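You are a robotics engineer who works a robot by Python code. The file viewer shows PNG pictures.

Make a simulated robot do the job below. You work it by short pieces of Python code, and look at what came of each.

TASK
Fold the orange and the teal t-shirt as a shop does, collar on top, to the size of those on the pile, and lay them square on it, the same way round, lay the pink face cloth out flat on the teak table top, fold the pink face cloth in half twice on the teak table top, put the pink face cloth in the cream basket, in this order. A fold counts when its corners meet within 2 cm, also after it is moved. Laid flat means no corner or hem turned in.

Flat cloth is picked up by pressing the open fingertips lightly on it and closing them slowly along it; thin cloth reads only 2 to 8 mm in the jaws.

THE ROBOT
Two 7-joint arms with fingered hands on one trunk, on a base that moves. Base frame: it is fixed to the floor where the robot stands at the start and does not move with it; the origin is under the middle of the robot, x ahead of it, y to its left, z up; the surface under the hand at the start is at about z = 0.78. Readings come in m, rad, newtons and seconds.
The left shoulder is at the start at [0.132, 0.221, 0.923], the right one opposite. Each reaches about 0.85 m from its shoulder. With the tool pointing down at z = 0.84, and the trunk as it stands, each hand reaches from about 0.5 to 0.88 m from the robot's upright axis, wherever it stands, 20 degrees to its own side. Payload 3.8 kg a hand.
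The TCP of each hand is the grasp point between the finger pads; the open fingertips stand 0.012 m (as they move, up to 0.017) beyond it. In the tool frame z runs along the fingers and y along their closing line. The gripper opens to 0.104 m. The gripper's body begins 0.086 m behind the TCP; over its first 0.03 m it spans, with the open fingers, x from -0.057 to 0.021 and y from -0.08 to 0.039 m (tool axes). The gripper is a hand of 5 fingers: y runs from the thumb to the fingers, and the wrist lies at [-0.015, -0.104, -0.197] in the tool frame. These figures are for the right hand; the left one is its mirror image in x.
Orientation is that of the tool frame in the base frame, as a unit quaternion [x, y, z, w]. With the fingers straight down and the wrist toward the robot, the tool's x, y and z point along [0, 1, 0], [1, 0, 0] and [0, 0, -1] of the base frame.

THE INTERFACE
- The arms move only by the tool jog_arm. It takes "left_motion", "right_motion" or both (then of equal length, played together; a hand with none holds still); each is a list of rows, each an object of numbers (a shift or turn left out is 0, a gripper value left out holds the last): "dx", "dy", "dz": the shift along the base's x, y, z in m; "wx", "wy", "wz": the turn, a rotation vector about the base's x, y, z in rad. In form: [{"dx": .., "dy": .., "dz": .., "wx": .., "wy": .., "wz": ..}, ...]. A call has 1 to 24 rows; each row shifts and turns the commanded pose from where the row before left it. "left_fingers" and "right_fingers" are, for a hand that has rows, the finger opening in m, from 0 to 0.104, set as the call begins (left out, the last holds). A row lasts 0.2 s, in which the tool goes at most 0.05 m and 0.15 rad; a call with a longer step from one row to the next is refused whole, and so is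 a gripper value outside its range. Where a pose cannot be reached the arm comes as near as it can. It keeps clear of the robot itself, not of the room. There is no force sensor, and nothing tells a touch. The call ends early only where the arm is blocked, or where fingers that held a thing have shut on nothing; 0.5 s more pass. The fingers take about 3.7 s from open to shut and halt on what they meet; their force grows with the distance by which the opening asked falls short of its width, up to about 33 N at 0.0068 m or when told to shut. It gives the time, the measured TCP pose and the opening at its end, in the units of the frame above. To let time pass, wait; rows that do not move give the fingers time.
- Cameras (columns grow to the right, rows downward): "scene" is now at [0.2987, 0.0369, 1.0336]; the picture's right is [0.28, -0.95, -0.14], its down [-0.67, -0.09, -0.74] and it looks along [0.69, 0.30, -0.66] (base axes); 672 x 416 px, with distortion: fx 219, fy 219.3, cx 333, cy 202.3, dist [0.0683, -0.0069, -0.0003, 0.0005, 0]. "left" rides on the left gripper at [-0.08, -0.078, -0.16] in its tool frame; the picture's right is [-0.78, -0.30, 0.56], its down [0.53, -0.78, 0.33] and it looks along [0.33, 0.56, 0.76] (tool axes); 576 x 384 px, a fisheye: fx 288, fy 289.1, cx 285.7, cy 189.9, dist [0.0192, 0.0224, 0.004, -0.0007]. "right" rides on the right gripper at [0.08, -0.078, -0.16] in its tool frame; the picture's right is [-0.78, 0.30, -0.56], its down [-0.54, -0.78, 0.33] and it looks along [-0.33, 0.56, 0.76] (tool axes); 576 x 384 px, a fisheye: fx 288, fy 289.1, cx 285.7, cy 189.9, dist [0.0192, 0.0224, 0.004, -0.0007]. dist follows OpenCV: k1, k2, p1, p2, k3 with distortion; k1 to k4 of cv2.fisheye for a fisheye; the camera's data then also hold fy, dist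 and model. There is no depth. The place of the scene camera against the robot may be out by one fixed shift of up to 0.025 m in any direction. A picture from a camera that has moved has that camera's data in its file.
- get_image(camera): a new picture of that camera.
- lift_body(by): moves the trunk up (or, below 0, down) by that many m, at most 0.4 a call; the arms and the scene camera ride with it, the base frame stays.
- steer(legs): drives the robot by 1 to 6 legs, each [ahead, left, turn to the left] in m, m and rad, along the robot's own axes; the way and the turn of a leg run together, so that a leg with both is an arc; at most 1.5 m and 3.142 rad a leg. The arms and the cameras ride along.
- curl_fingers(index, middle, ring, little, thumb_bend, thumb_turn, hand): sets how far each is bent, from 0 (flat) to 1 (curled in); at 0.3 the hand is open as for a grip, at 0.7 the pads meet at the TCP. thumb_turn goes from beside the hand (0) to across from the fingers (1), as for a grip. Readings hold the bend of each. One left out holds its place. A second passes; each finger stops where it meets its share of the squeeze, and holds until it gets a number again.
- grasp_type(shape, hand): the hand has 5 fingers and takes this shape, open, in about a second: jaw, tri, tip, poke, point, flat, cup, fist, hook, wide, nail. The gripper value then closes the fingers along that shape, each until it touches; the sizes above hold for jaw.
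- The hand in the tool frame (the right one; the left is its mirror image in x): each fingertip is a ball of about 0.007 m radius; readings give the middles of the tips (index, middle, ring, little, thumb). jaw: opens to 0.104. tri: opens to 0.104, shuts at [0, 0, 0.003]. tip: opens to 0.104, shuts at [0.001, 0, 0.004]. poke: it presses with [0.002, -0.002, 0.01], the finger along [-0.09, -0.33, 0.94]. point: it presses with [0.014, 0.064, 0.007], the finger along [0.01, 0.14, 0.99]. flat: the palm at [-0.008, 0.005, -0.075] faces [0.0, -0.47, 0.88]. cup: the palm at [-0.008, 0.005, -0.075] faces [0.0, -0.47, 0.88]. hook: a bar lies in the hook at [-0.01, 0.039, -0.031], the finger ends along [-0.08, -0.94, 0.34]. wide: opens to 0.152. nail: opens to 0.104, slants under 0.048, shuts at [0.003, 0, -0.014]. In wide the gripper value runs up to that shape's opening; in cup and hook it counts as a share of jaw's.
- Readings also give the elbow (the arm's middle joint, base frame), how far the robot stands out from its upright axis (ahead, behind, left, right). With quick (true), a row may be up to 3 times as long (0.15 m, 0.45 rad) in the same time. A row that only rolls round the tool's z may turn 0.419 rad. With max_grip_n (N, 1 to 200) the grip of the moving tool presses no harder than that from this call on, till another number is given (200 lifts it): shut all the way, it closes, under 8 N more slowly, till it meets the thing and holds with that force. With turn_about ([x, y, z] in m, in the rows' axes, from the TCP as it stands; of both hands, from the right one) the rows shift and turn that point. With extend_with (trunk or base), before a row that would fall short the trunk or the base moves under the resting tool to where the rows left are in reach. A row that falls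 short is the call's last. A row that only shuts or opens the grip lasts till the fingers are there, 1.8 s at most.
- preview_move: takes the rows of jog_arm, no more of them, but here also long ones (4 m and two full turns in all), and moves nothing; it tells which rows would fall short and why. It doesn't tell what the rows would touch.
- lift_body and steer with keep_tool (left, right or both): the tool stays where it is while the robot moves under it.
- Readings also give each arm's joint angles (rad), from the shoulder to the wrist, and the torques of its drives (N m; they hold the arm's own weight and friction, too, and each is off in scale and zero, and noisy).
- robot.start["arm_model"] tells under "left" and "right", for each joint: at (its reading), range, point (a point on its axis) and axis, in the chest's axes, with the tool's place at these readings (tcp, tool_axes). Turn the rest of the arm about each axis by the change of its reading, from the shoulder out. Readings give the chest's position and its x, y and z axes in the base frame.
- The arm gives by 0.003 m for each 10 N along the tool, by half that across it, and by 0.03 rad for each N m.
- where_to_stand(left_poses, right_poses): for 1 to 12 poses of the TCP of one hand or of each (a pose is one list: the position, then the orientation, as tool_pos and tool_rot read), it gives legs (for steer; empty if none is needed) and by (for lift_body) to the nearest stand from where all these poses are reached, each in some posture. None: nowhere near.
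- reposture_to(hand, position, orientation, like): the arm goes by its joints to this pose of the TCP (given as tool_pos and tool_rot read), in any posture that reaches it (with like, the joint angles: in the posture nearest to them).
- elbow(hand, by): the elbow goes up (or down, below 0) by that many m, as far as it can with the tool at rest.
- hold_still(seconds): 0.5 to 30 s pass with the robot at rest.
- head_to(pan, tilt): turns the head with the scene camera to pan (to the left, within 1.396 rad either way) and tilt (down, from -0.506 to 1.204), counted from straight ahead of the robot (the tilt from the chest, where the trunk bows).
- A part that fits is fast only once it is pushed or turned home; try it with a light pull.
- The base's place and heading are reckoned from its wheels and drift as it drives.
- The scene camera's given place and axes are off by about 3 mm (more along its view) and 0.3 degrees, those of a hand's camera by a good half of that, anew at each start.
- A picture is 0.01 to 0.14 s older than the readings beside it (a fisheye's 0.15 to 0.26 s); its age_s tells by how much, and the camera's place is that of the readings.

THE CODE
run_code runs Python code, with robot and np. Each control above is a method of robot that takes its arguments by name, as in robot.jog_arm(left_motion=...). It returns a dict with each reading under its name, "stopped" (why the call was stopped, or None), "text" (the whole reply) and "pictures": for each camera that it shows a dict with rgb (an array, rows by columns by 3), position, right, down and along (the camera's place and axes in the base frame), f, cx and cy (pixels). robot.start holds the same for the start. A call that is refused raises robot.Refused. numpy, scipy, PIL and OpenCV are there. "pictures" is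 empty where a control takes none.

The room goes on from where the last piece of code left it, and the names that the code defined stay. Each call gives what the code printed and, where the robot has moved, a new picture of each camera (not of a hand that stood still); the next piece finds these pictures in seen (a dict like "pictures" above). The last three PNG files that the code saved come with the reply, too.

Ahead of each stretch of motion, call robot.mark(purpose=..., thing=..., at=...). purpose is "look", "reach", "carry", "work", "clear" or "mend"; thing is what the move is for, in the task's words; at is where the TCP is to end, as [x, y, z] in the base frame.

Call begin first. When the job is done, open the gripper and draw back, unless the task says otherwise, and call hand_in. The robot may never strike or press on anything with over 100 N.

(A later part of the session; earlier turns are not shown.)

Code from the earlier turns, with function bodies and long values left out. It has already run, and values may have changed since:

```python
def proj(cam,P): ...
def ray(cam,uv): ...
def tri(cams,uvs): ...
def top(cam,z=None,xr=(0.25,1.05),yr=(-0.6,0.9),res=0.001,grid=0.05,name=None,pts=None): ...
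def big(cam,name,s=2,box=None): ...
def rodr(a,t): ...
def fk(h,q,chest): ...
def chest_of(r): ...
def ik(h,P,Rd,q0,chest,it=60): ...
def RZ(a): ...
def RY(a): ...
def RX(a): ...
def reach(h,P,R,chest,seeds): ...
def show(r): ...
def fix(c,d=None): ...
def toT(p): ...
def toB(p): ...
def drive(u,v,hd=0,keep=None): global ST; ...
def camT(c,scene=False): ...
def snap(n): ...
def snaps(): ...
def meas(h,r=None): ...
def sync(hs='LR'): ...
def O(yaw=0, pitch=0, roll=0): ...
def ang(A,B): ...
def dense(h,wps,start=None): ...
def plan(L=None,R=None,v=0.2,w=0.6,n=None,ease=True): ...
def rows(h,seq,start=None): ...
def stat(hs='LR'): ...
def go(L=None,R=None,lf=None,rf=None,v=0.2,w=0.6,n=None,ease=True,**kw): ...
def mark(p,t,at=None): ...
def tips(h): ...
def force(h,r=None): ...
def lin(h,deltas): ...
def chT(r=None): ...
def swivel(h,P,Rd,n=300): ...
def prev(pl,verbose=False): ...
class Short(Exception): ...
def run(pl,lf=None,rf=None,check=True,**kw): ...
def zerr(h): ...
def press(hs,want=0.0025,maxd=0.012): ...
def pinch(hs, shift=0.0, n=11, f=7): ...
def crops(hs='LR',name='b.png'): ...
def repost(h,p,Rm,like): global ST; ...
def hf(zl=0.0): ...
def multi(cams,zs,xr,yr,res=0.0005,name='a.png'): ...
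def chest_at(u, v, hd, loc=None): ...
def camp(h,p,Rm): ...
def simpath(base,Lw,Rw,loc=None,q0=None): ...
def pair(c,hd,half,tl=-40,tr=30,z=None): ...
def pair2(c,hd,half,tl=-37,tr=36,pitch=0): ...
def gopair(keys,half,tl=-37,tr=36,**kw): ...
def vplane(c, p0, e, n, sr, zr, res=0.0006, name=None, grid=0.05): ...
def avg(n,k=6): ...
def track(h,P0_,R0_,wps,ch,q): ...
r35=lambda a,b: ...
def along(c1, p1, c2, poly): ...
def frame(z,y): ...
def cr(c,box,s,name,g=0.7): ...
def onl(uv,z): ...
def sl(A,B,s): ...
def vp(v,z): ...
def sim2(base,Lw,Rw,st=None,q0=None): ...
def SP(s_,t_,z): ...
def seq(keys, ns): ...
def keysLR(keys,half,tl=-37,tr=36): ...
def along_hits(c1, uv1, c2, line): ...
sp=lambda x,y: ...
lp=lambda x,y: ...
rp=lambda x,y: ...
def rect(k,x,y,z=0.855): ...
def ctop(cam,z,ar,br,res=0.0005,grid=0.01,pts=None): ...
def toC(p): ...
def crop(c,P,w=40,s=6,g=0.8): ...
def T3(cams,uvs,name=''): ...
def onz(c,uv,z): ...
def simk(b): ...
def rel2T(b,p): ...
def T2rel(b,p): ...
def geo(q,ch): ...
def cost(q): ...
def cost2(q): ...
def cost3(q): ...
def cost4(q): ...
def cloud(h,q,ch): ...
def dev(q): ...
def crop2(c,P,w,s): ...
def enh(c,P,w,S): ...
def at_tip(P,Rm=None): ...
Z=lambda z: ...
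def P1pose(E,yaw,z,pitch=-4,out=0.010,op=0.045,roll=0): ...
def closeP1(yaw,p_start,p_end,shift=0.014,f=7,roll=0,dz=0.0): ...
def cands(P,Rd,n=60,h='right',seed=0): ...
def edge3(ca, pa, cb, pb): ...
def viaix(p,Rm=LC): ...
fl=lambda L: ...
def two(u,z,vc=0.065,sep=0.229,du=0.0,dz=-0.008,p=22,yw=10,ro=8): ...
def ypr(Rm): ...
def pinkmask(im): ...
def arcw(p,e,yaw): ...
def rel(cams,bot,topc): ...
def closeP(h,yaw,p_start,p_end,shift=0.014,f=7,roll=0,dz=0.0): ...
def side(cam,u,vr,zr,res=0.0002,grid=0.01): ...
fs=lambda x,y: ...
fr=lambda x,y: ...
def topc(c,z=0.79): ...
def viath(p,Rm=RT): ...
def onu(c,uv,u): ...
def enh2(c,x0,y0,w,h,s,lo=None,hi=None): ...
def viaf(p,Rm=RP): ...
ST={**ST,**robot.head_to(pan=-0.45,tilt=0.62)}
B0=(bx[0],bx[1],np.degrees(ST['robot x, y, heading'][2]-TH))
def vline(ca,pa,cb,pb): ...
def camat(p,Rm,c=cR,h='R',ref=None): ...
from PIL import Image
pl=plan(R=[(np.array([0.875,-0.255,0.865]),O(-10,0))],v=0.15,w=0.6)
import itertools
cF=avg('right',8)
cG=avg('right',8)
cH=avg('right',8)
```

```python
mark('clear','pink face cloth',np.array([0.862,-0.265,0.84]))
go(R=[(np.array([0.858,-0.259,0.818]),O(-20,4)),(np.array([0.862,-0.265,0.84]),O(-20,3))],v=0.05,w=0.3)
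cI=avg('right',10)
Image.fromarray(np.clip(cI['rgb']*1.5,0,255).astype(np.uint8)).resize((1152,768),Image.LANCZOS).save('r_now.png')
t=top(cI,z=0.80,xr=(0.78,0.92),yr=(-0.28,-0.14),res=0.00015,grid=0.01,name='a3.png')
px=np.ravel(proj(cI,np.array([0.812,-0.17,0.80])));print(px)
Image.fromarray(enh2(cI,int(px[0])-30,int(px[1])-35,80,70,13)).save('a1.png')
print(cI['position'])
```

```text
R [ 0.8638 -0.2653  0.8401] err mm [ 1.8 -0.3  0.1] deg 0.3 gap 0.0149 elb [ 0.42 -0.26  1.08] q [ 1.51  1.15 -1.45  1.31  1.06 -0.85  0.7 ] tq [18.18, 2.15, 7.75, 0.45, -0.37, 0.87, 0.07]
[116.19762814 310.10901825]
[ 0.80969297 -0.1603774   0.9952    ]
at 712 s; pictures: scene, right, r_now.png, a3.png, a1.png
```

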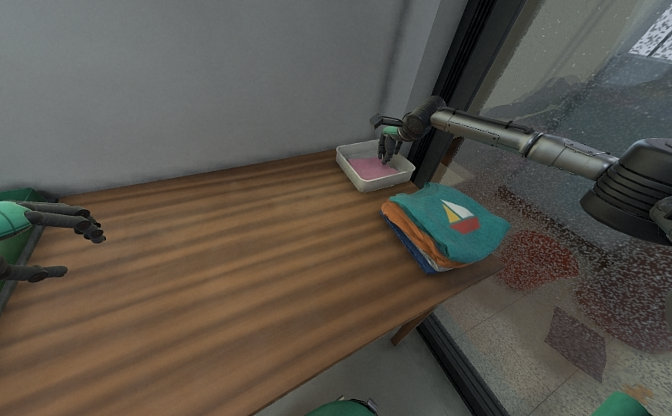

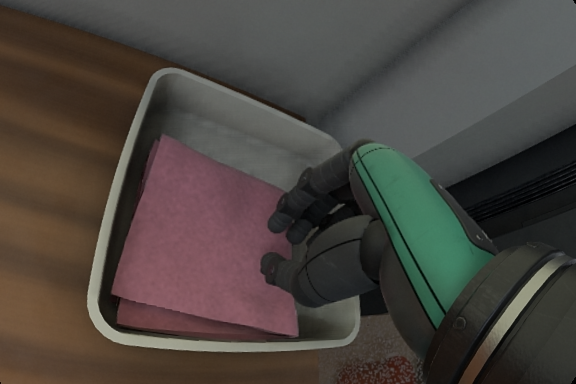

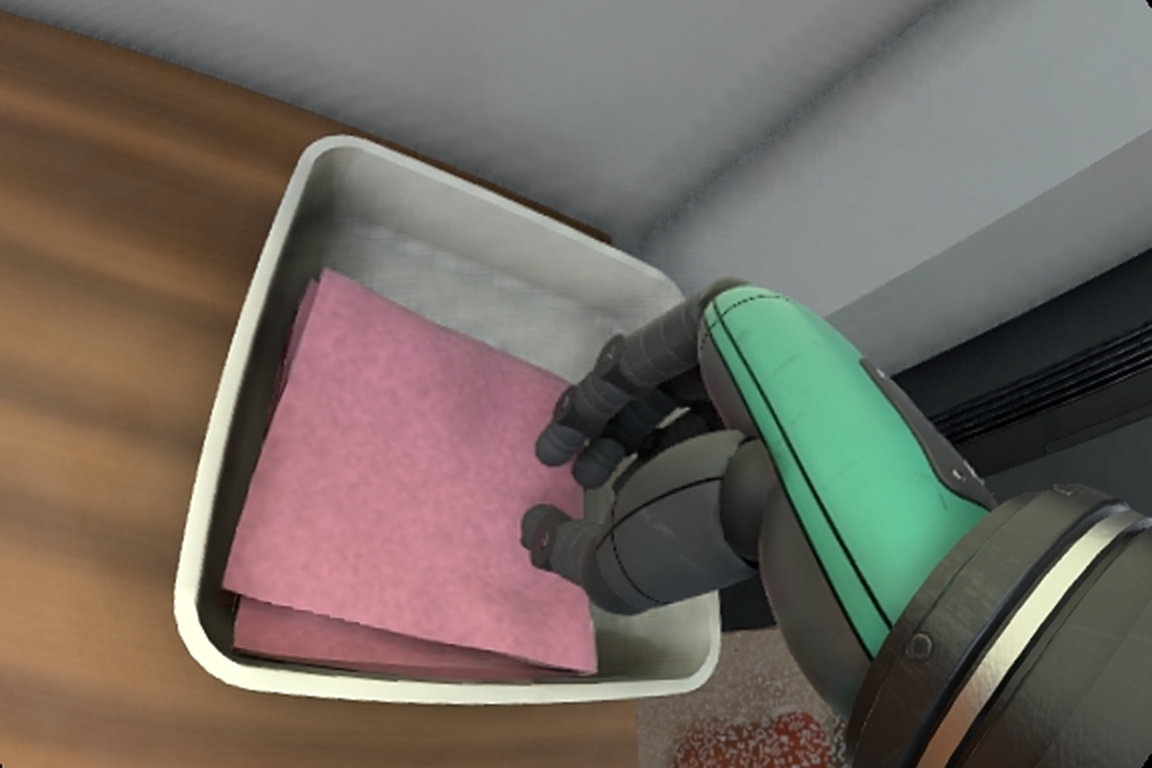

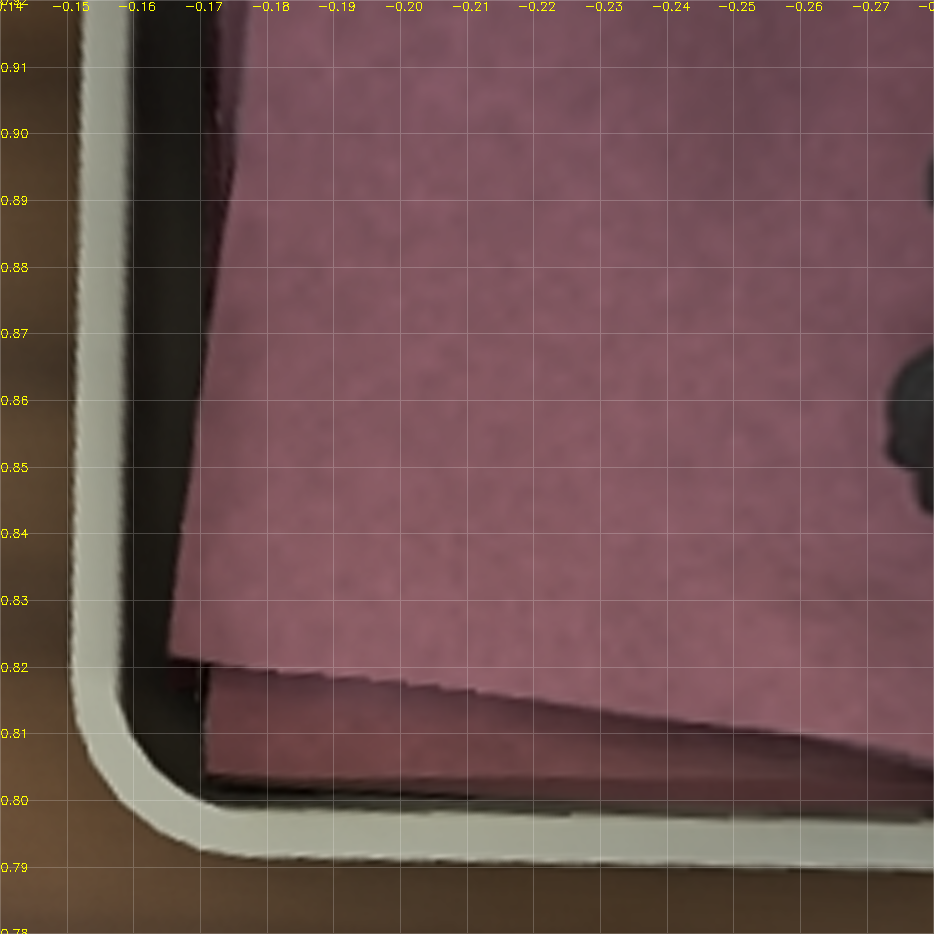

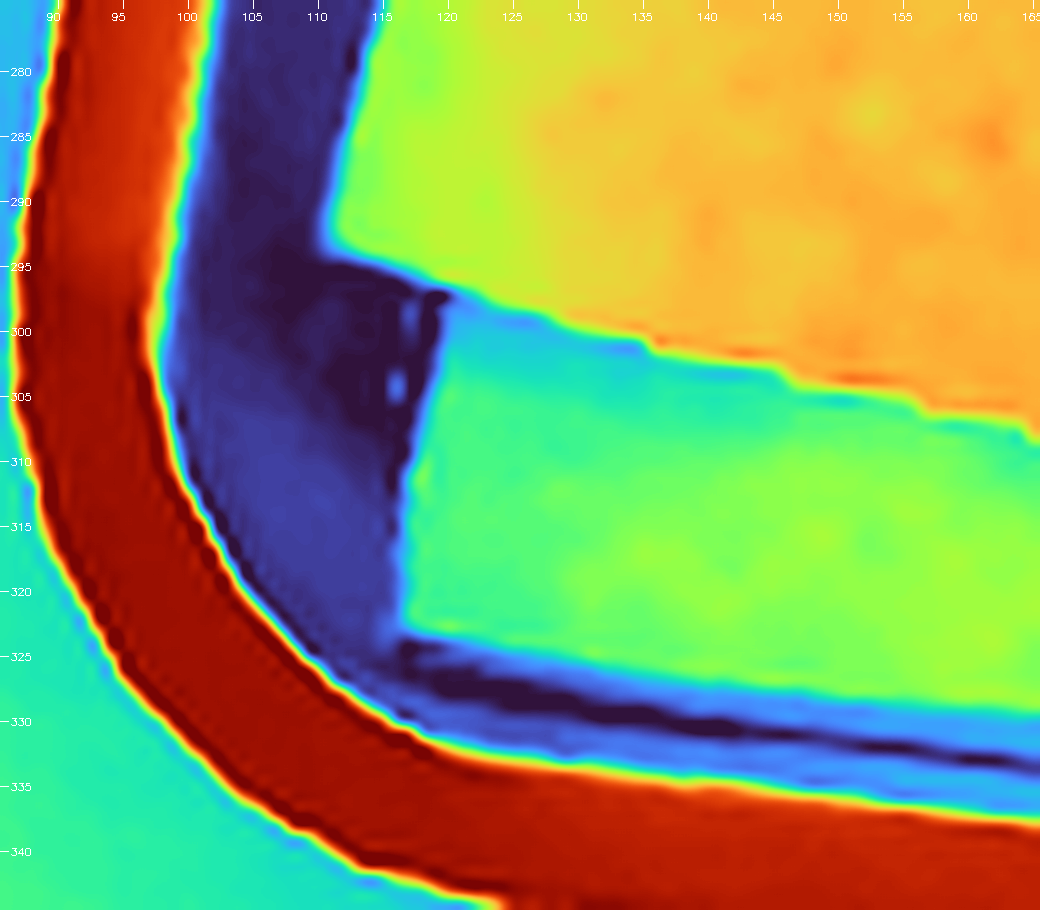

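```python
for p,Rm in [((0.87,-0.272,0.852),O(-20,-20)),((0.875,-0.275,0.855),O(-20,-25)),((0.87,-0.28,0.855),O(-30,-20))]:
    p=np.array(p)
    c=camat(p,Rm,c=cI) if False else None
    cp=p+Rm@np.array([0.08,-0.078,-0.16])
    c2=dict(cI); c2['position']=cp; c2['right']=Rm@np.array([-0.78,0.30,-0.56]); c2['down']=Rm@np.array([-0.54,-0.78,0.33]); c2['along']=Rm@np.array([-0.33,0.56,0.76])
    print(cp.round(3), np.round(proj(c2,np.array([0.812,-0.168,0.80])),0), 'wrist',(p+Rm@np.array([-0.015,-0.104,-0.197])).round(3))
    sim2(B0,None,[(p,Rm)])
```

```text
[ 0.88  -0.19   1.029] [116. 284.] wrist [ 0.836 -0.276  1.073]
R 0 e0.000 m0.47(j4) elb [ 0.52 -0.18  1.09] wr [ 0.84 -0.28  1.07] q [ 1.64  0.71 -1.41  0.5   1.41 -1.24  0.15]
[ 0.899 -0.199  1.033] [117. 280.] wrist [ 0.86  -0.285  1.077]
R 0 e0.014 m0.18(j4) elb [ 0.54 -0.14  1.09] wr [ 0.84 -0.28  1.08] q [ 1.68  0.56 -1.4   0.21  1.43 -1.3   0.01]
[ 0.894 -0.201  1.032] [119. 306.] wrist [ 0.836 -0.278  1.076]
R 0 e0.000 m0.45(j4) elb [ 0.52 -0.18  1.09] wr [ 0.84 -0.28  1.08] q [ 1.65  0.7  -1.41  0.49  1.36 -1.26  0.32]
at 712 s; pictures: none, as the robot has not moved
```

```python
mark('look','pink face cloth',np.array([0.864,-0.27,0.85]))
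go(R=[(np.array([0.864,-0.27,0.85]),O(-24,-18))],v=0.1,w=0.5)
cJ=avg('right',12)
Image.fromarray(np.clip(cJ['rgb']*1.5,0,255).astype(np.uint8)).resize((1152,768),Image.LANCZOS).save('r_now.png')
px=np.ravel(proj(cJ,np.array([0.812,-0.17,0.80])));print(px)
Image.fromarray(enh2(cJ,int(px[0])-25,int(px[1])-28,60,56,17)).save('a1.png')
def cropg(c,x0,y0,w,h,s,gain=3.0,g=0.7):
    a=np.clip(c['rgb'][y0:y0+h,x0:x0+w].astype(float)*gain/255,0,1)**g
    return Image.fromarray((a*255).astype(np.uint8)).resize((w*s,h*s),Image.BICUBIC)
cropg(cJ,int(px[0])-25,int(px[1])-28,60,56,17,2.0).save('a2.png')
print(cJ['position'],int(px[0])-25,int(px[1])-28)
```

```text
R [ 0.8651 -0.2703  0.8499] err mm [ 1.1 -0.3 -0.1] deg 0.3 gap 0.0149 elb [ 0.5  -0.2   1.08] q [ 1.61  0.81 -1.4   0.7   1.35 -1.23  0.32] tq [23.19, 0.62, 4.81, 1.03, -0.12, 0.55, 0.02]
[125.12315859 292.55023274]
[ 0.87563332 -0.18785904  1.0261    ] 100 264
at 714 s; pictures: scene, right, r_now.png, a1.png, a2.png
```

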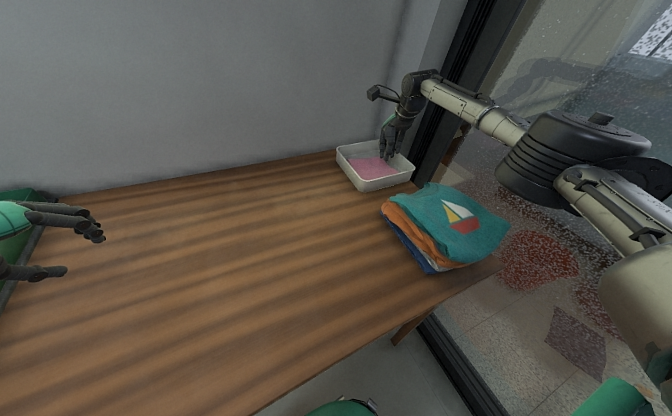

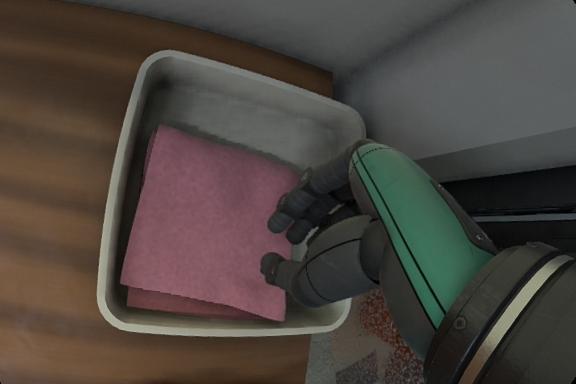

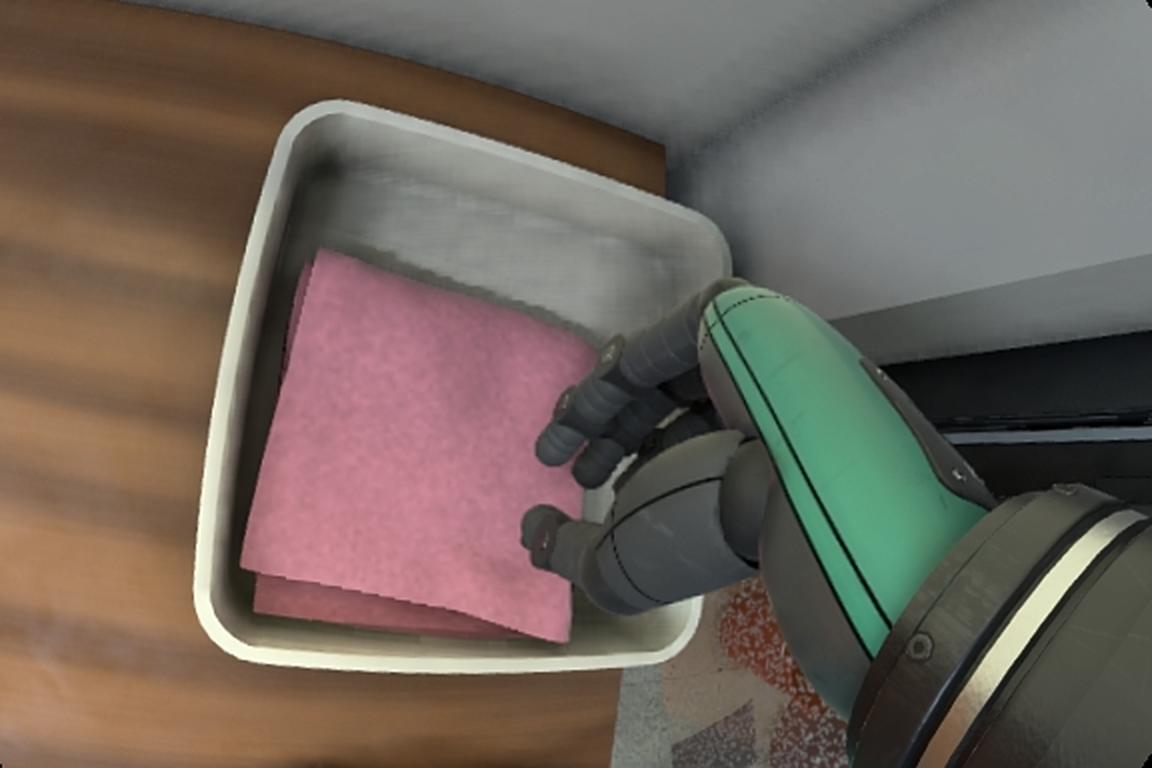

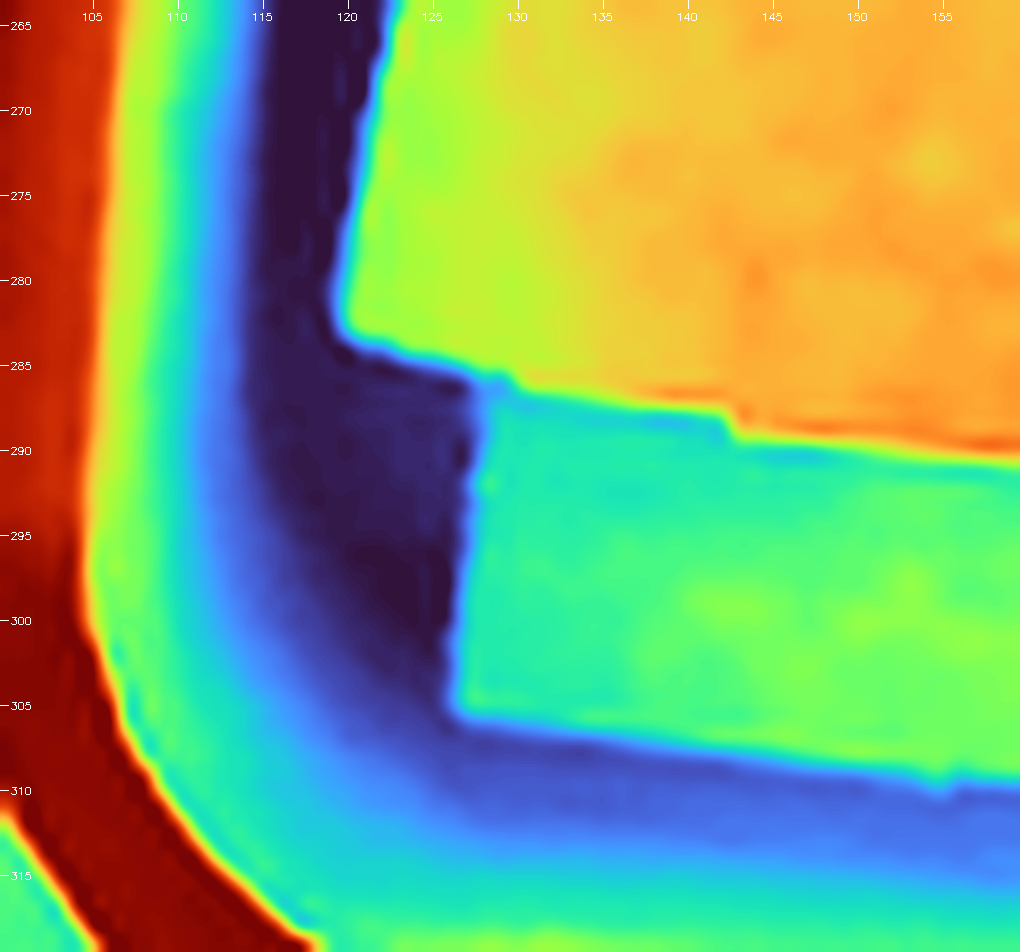

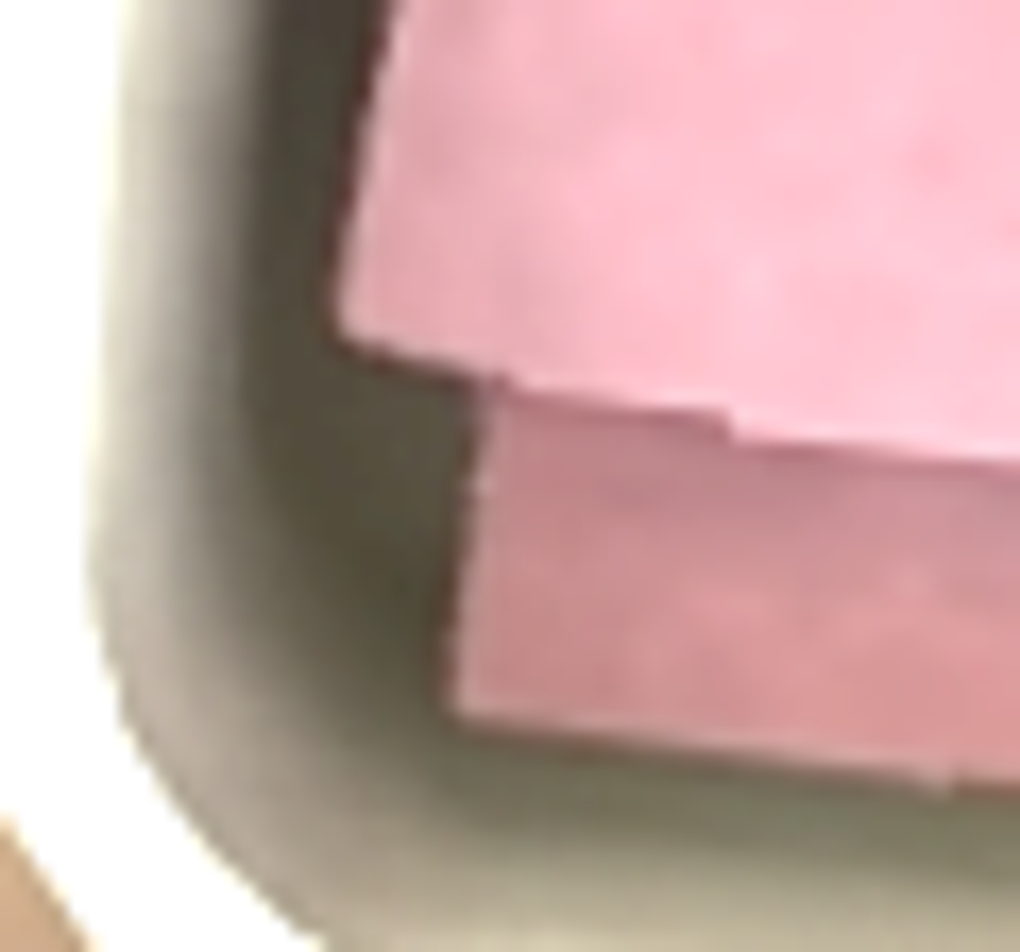

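```python
pI={'L4':(110.3,293.5),'L3':(116.2,323.2)}
pJ={'L4':(119.3,283.3),'L3':(126.0,305.6)}
Q={}
for k in pI:
    r=tri([cI,cJ],[pI[k],pJ[k]]);print(k,r);Q[k]=r[0]
d=Q['L4']-Q['L3'];print(d*1000,np.linalg.norm(d[:2])*1000,np.linalg.norm(d)*1000)
cropg(cI,96,280,44,50,20,4.0).save('a2.png')
Image.fromarray(enh2(cI,96,280,44,50,20,lo=5,hi=60)).save('a1.png')
```

```text
L4 (array([ 0.82095271, -0.16541362,  0.80815362]), [0.0006, 0.0006])
L3 (array([ 0.80389455, -0.17099724,  0.80595411]), [0.0006, 0.0006])
[17.05815614  5.58362375  2.19950297] 17.948747732883785 18.083012981366004
at 714 s; pictures: a2.png, a1.png
```

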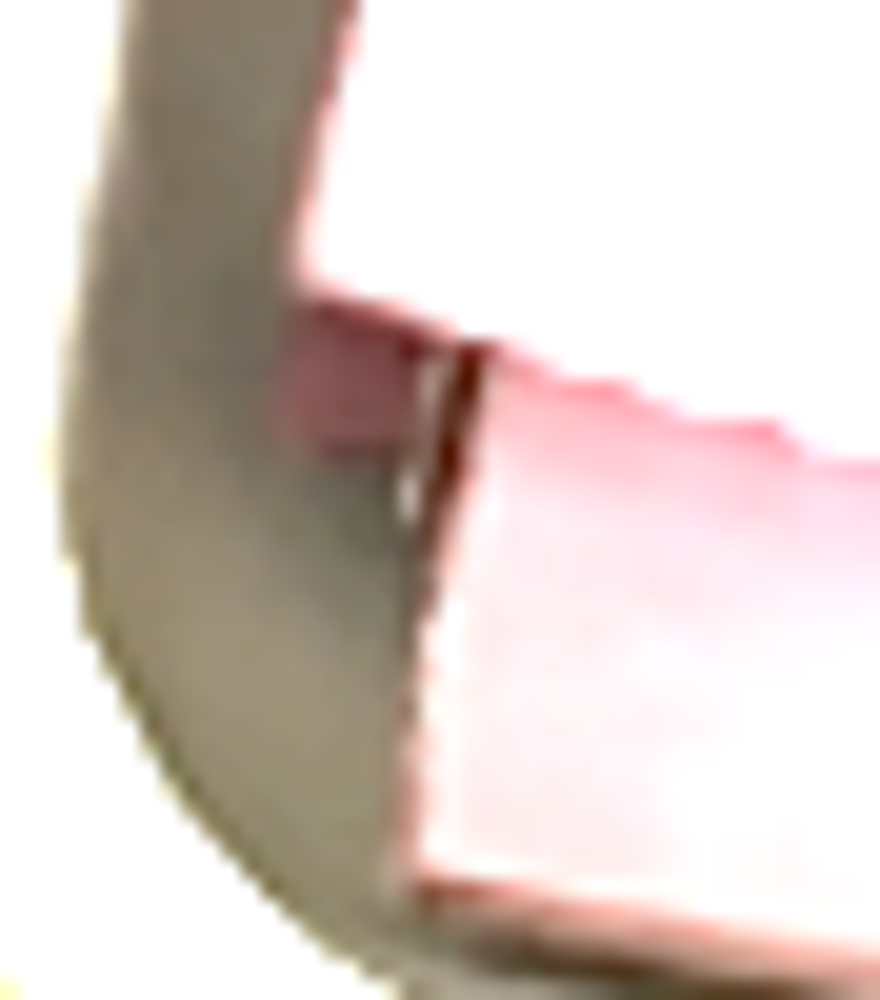

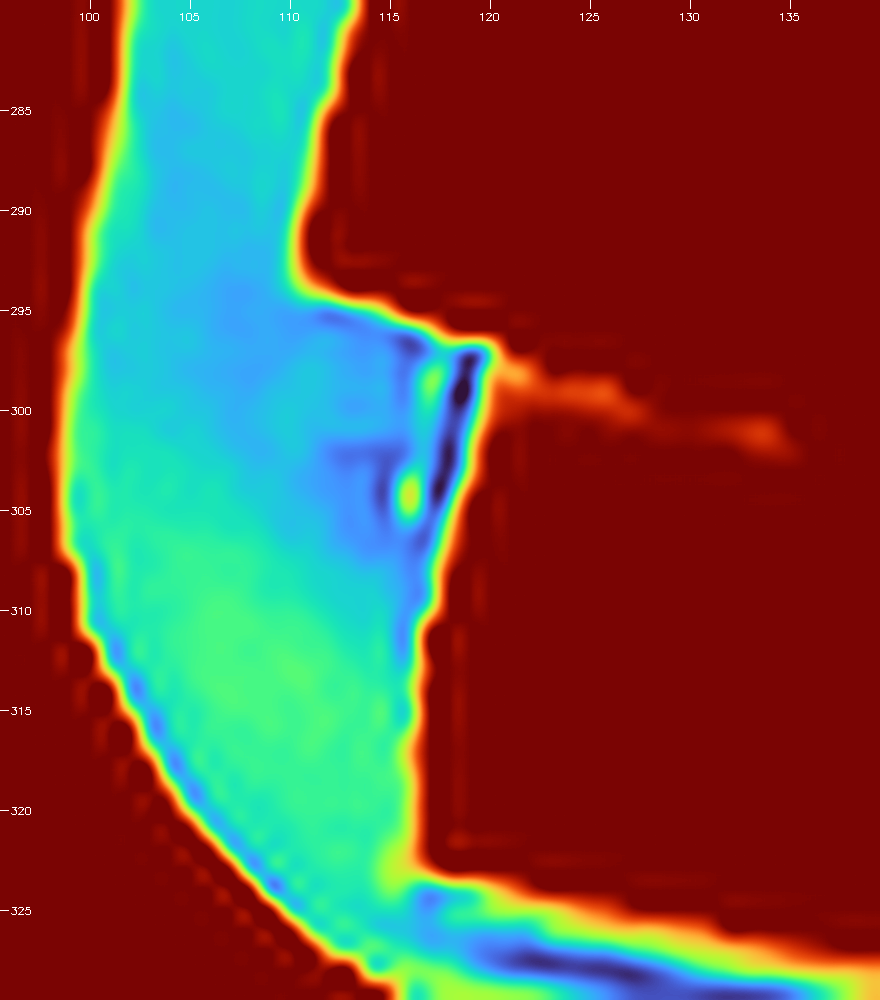

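```python
Q['L1']=np.ravel(onz(cI,(109.8,302.0),Q['L4'][2]-0.0146));Q['L2']=np.ravel(onz(cI,(115.7,305.5),Q['L4'][2]-0.0097))
for a,b in itertools.combinations(sorted(Q),2):
    d=Q[a]-Q[b];print(a,b,'plan %.1f 3D %.1f'%(1000*np.linalg.norm(d[:2]),1000*np.linalg.norm(d)))
ST={**ST,**robot.hold_still(seconds=6)}
cK=avg('right',12)
Image.fromarray(enh2(cK,100,264,60,56,17)).save('a1.png')
print(cK['position']-cJ['position'])
```

```text
L1 L2 plan 4.2 3D 6.5
L1 L3 plan 13.8 3D 18.6
L1 L4 plan 4.4 3D 15.2
L2 L3 plan 11.1 3D 13.4
L2 L4 plan 7.3 3D 12.1
L3 L4 plan 17.9 3D 18.1
[-4.85689797e-05  3.12475686e-04 -3.00000000e-04]
at 720 s; pictures: scene, a1.png
```

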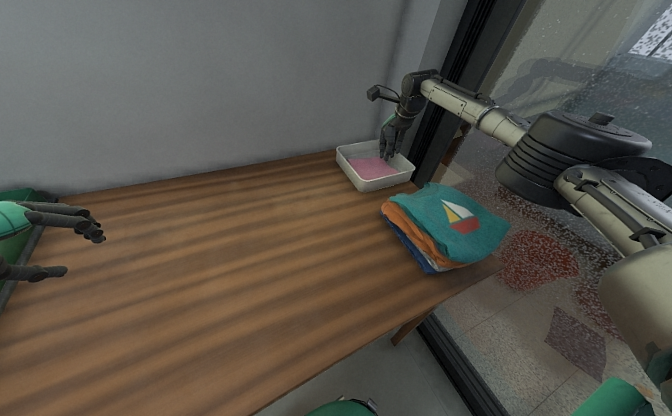

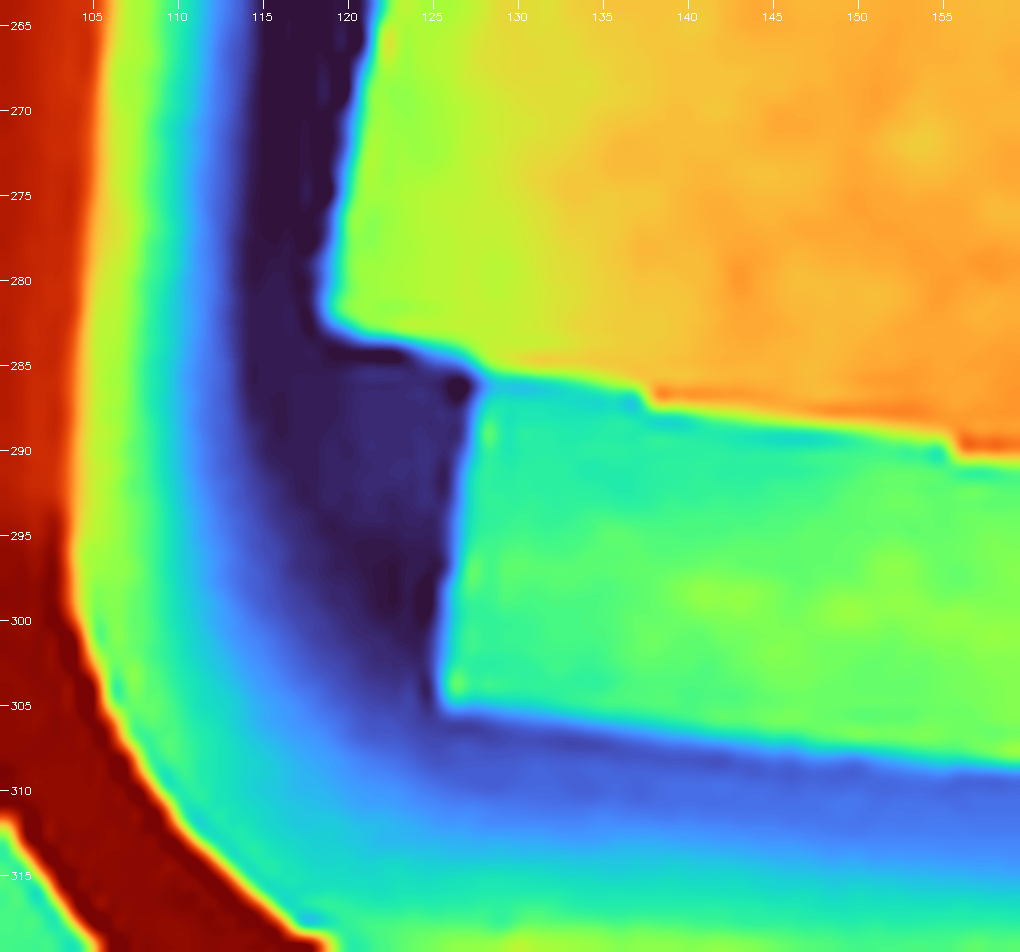

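```python
Rw=[(np.array([0.855,-0.245,0.93]),O(-24,-8)),(np.array([0.79,-0.12,0.99]),O(-20,5)),(np.array([0.72,-0.01,1.0]),O(-12,15))]
Lw=[(np.array([0.70,0.42,0.97]),O(-35,18))]
sim2(B0,Lw,Rw)
pl=plan(L=Lw,R=Rw,v=0.16,w=0.5)
print(prev(pl,True),len(pl['R']))
```

```text
L 0 e0.000 m0.22(j4) elb [0.31 0.72 1.11] wr [0.58 0.52 1.13] q [ 2.27  1.55 -2.04  2.29  1.44 -0.65  0.21]
R 0 e0.000 m0.75(j6) elb [ 0.45 -0.25  1.11] wr [ 0.78 -0.23  1.14] q [ 1.7   1.05 -1.4   1.21  1.22 -1.26  0.6 ]
R 1 e0.000 m0.59(j4) elb [ 0.41 -0.28  1.12] wr [ 0.67 -0.09  1.18] q [ 1.76  1.23 -1.38  1.93  1.01 -1.38  1.05]
R 2 e0.000 m0.15(j4) elb [ 0.41 -0.28  1.12] wr [0.57 0.01 1.16] q [ 1.76  1.23 -1.38  2.36  0.83 -1.48  1.33]
Traceback (most recent call last):
  File "code330", line 4, in <module>
    pl=plan(L=Lw,R=Rw,v=0.16,w=0.5)
  File "code13", line 26, in plan
    assert all(len(d[0])==m for d in D.values())
           ~~~^^^^^^^^^^^^^^^^^^^^^^^^^^^^^^^^^^
AssertionError
at 720 s; pictures: none, as the robot has not moved
```

```python
Rw=[(np.array([0.855,-0.245,0.93]),O(-24,-8)),(np.array([0.80,-0.14,0.985]),O(-20,3)),(np.array([0.75,-0.05,1.0]),O(-12,12))]
Lw=[(np.array([0.742,0.415,0.91]),O(-47,18)),(np.array([0.733,0.418,0.935]),O(-43,18)),(np.array([0.725,0.42,0.955]),O(-40,18))]
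pl=plan(L=Lw,R=Rw,v=0.14,w=0.5)
ok=prev(pl,True);print(ok,len(pl['R']))
if ok:
    mark('clear','pink face cloth',Rw[-1][0])
    run(pl,lf=0.09,rf=0.09,check=False)
    sZ=avg('scene',6);cZ=avg('right',6)
    Image.fromarray(np.clip(sZ['rgb'],0,255).astype(np.uint8)).resize((1344,832),Image.LANCZOS).save('s_now.png')
    Image.fromarray(np.clip(cZ['rgb']*1.3,0,255).astype(np.uint8)).resize((1152,768),Image.LANCZOS).save('r_now.png')
    t=top(sZ,z=0.885,xr=(0.42,0.80),yr=(-0.45,-0.08),res=0.0005,grid=0.05,name='a3.png')
```

```text
every row is in reach
True 14
L [0.7261 0.4206 0.9547] err mm [ 1.1  0.6 -0.3] deg 0.5 gap 0.0902 elb [0.34 0.72 1.12] q [ 2.19  1.46 -2.02  2.15  1.64 -0.58 -0.05] tq [8.28, -3.77, 7.47, -0.64, 0.07, 0.99, -0.05]
R [ 0.7511 -0.0505  0.9999] err mm [ 1.1 -0.5 -0.1] deg 0.3 gap 0.0895 elb [ 0.4  -0.28  1.12] q [ 1.76  1.27 -1.38  2.21  0.91 -1.38  1.18] tq [14.92, -0.47, 7.59, -0.84, -0.8, 0.43, 0.0]
at 723 s; pictures: scene, right, left, s_now.png, r_now.png, a3.png
```

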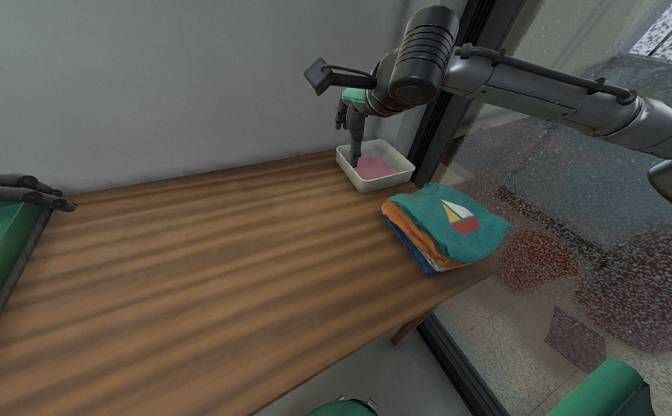

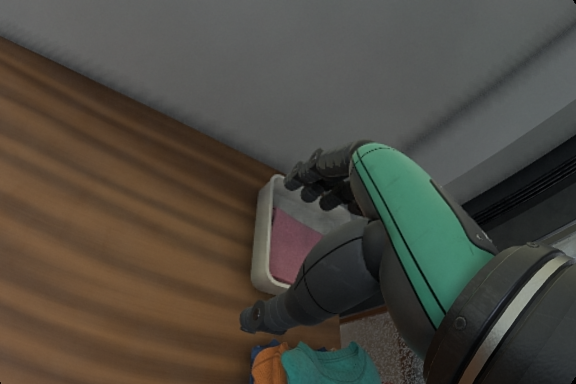

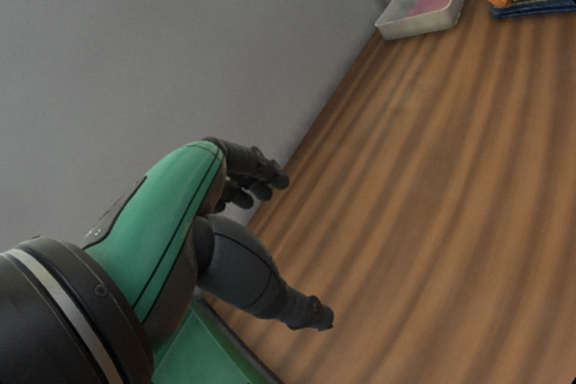

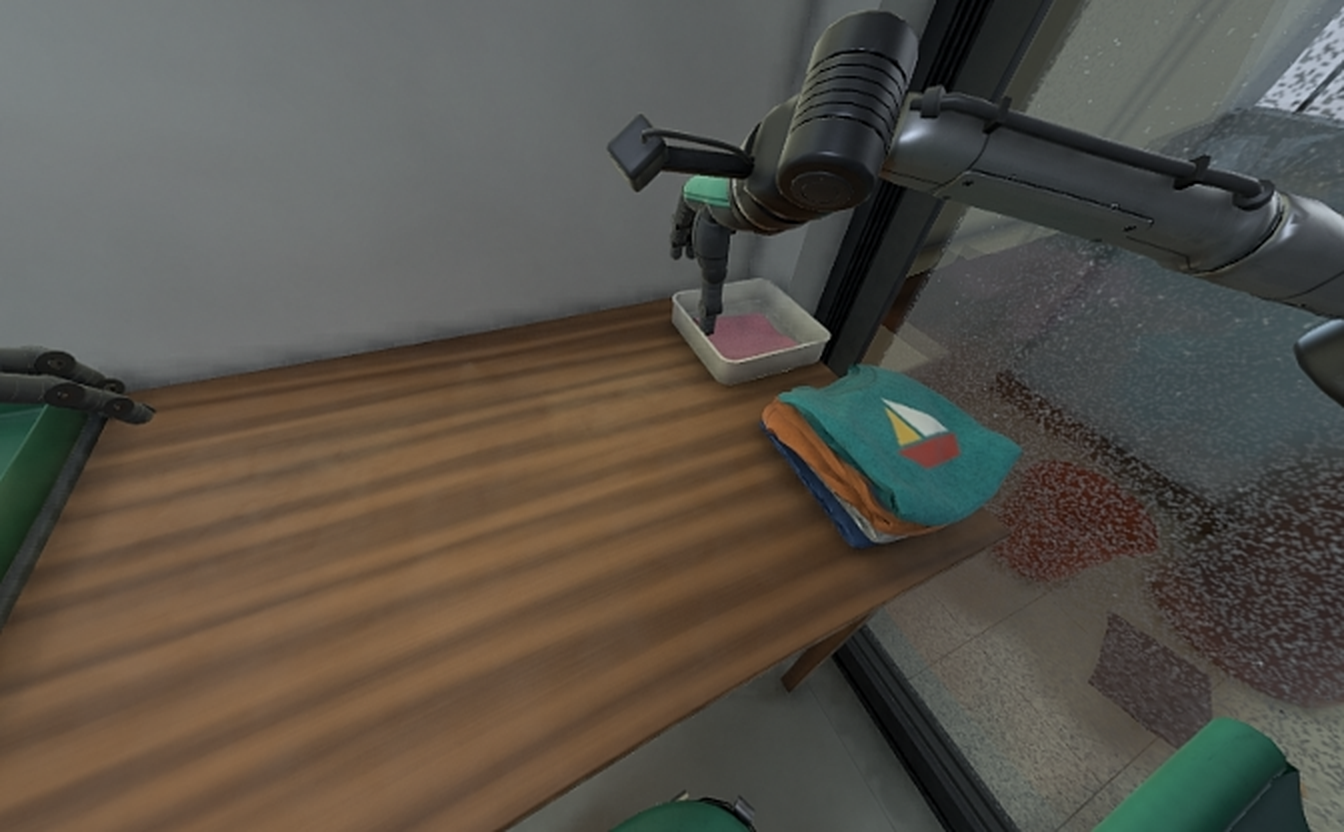

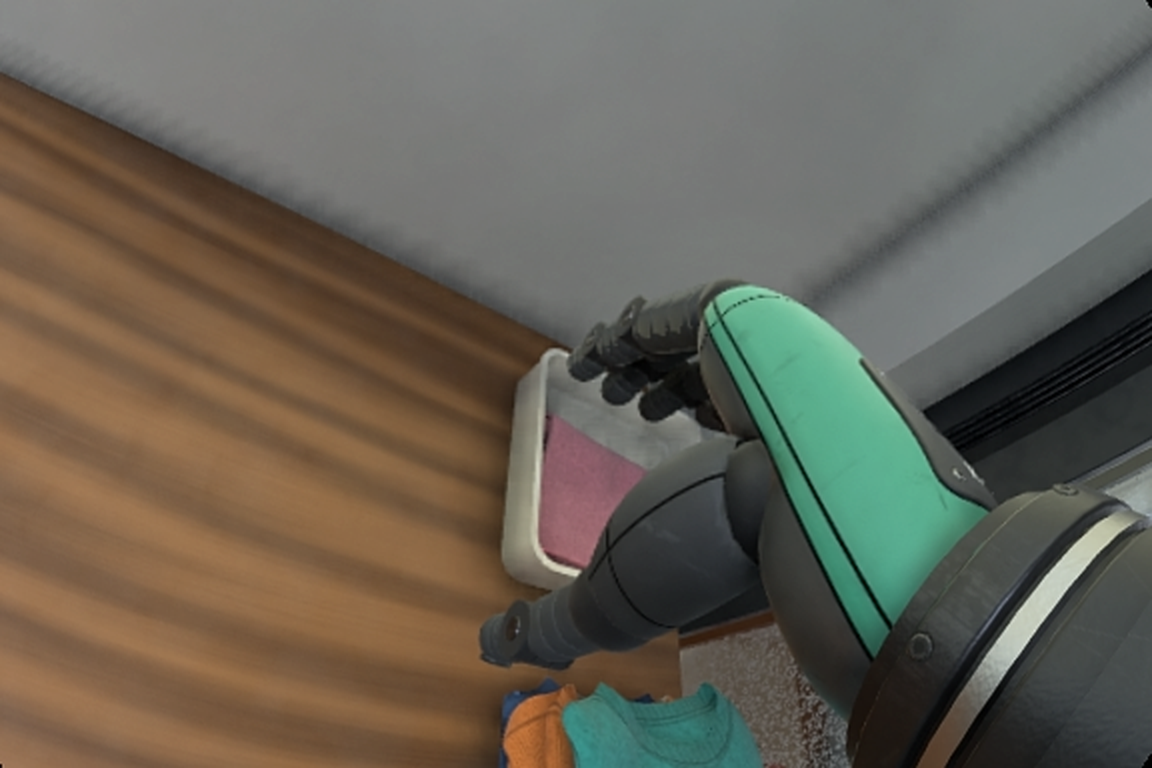

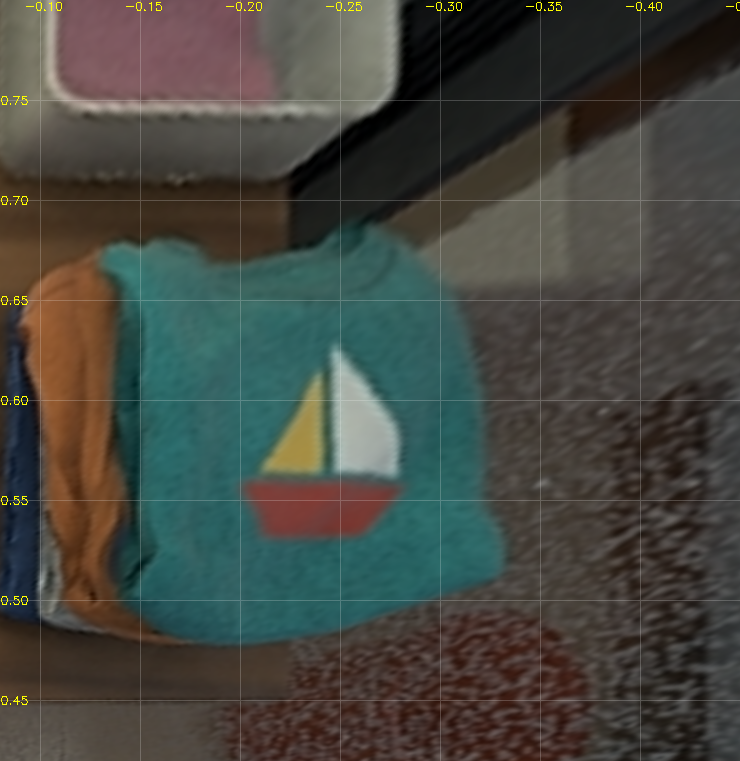

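Request:
hand_in()

```text
Handed in.
```

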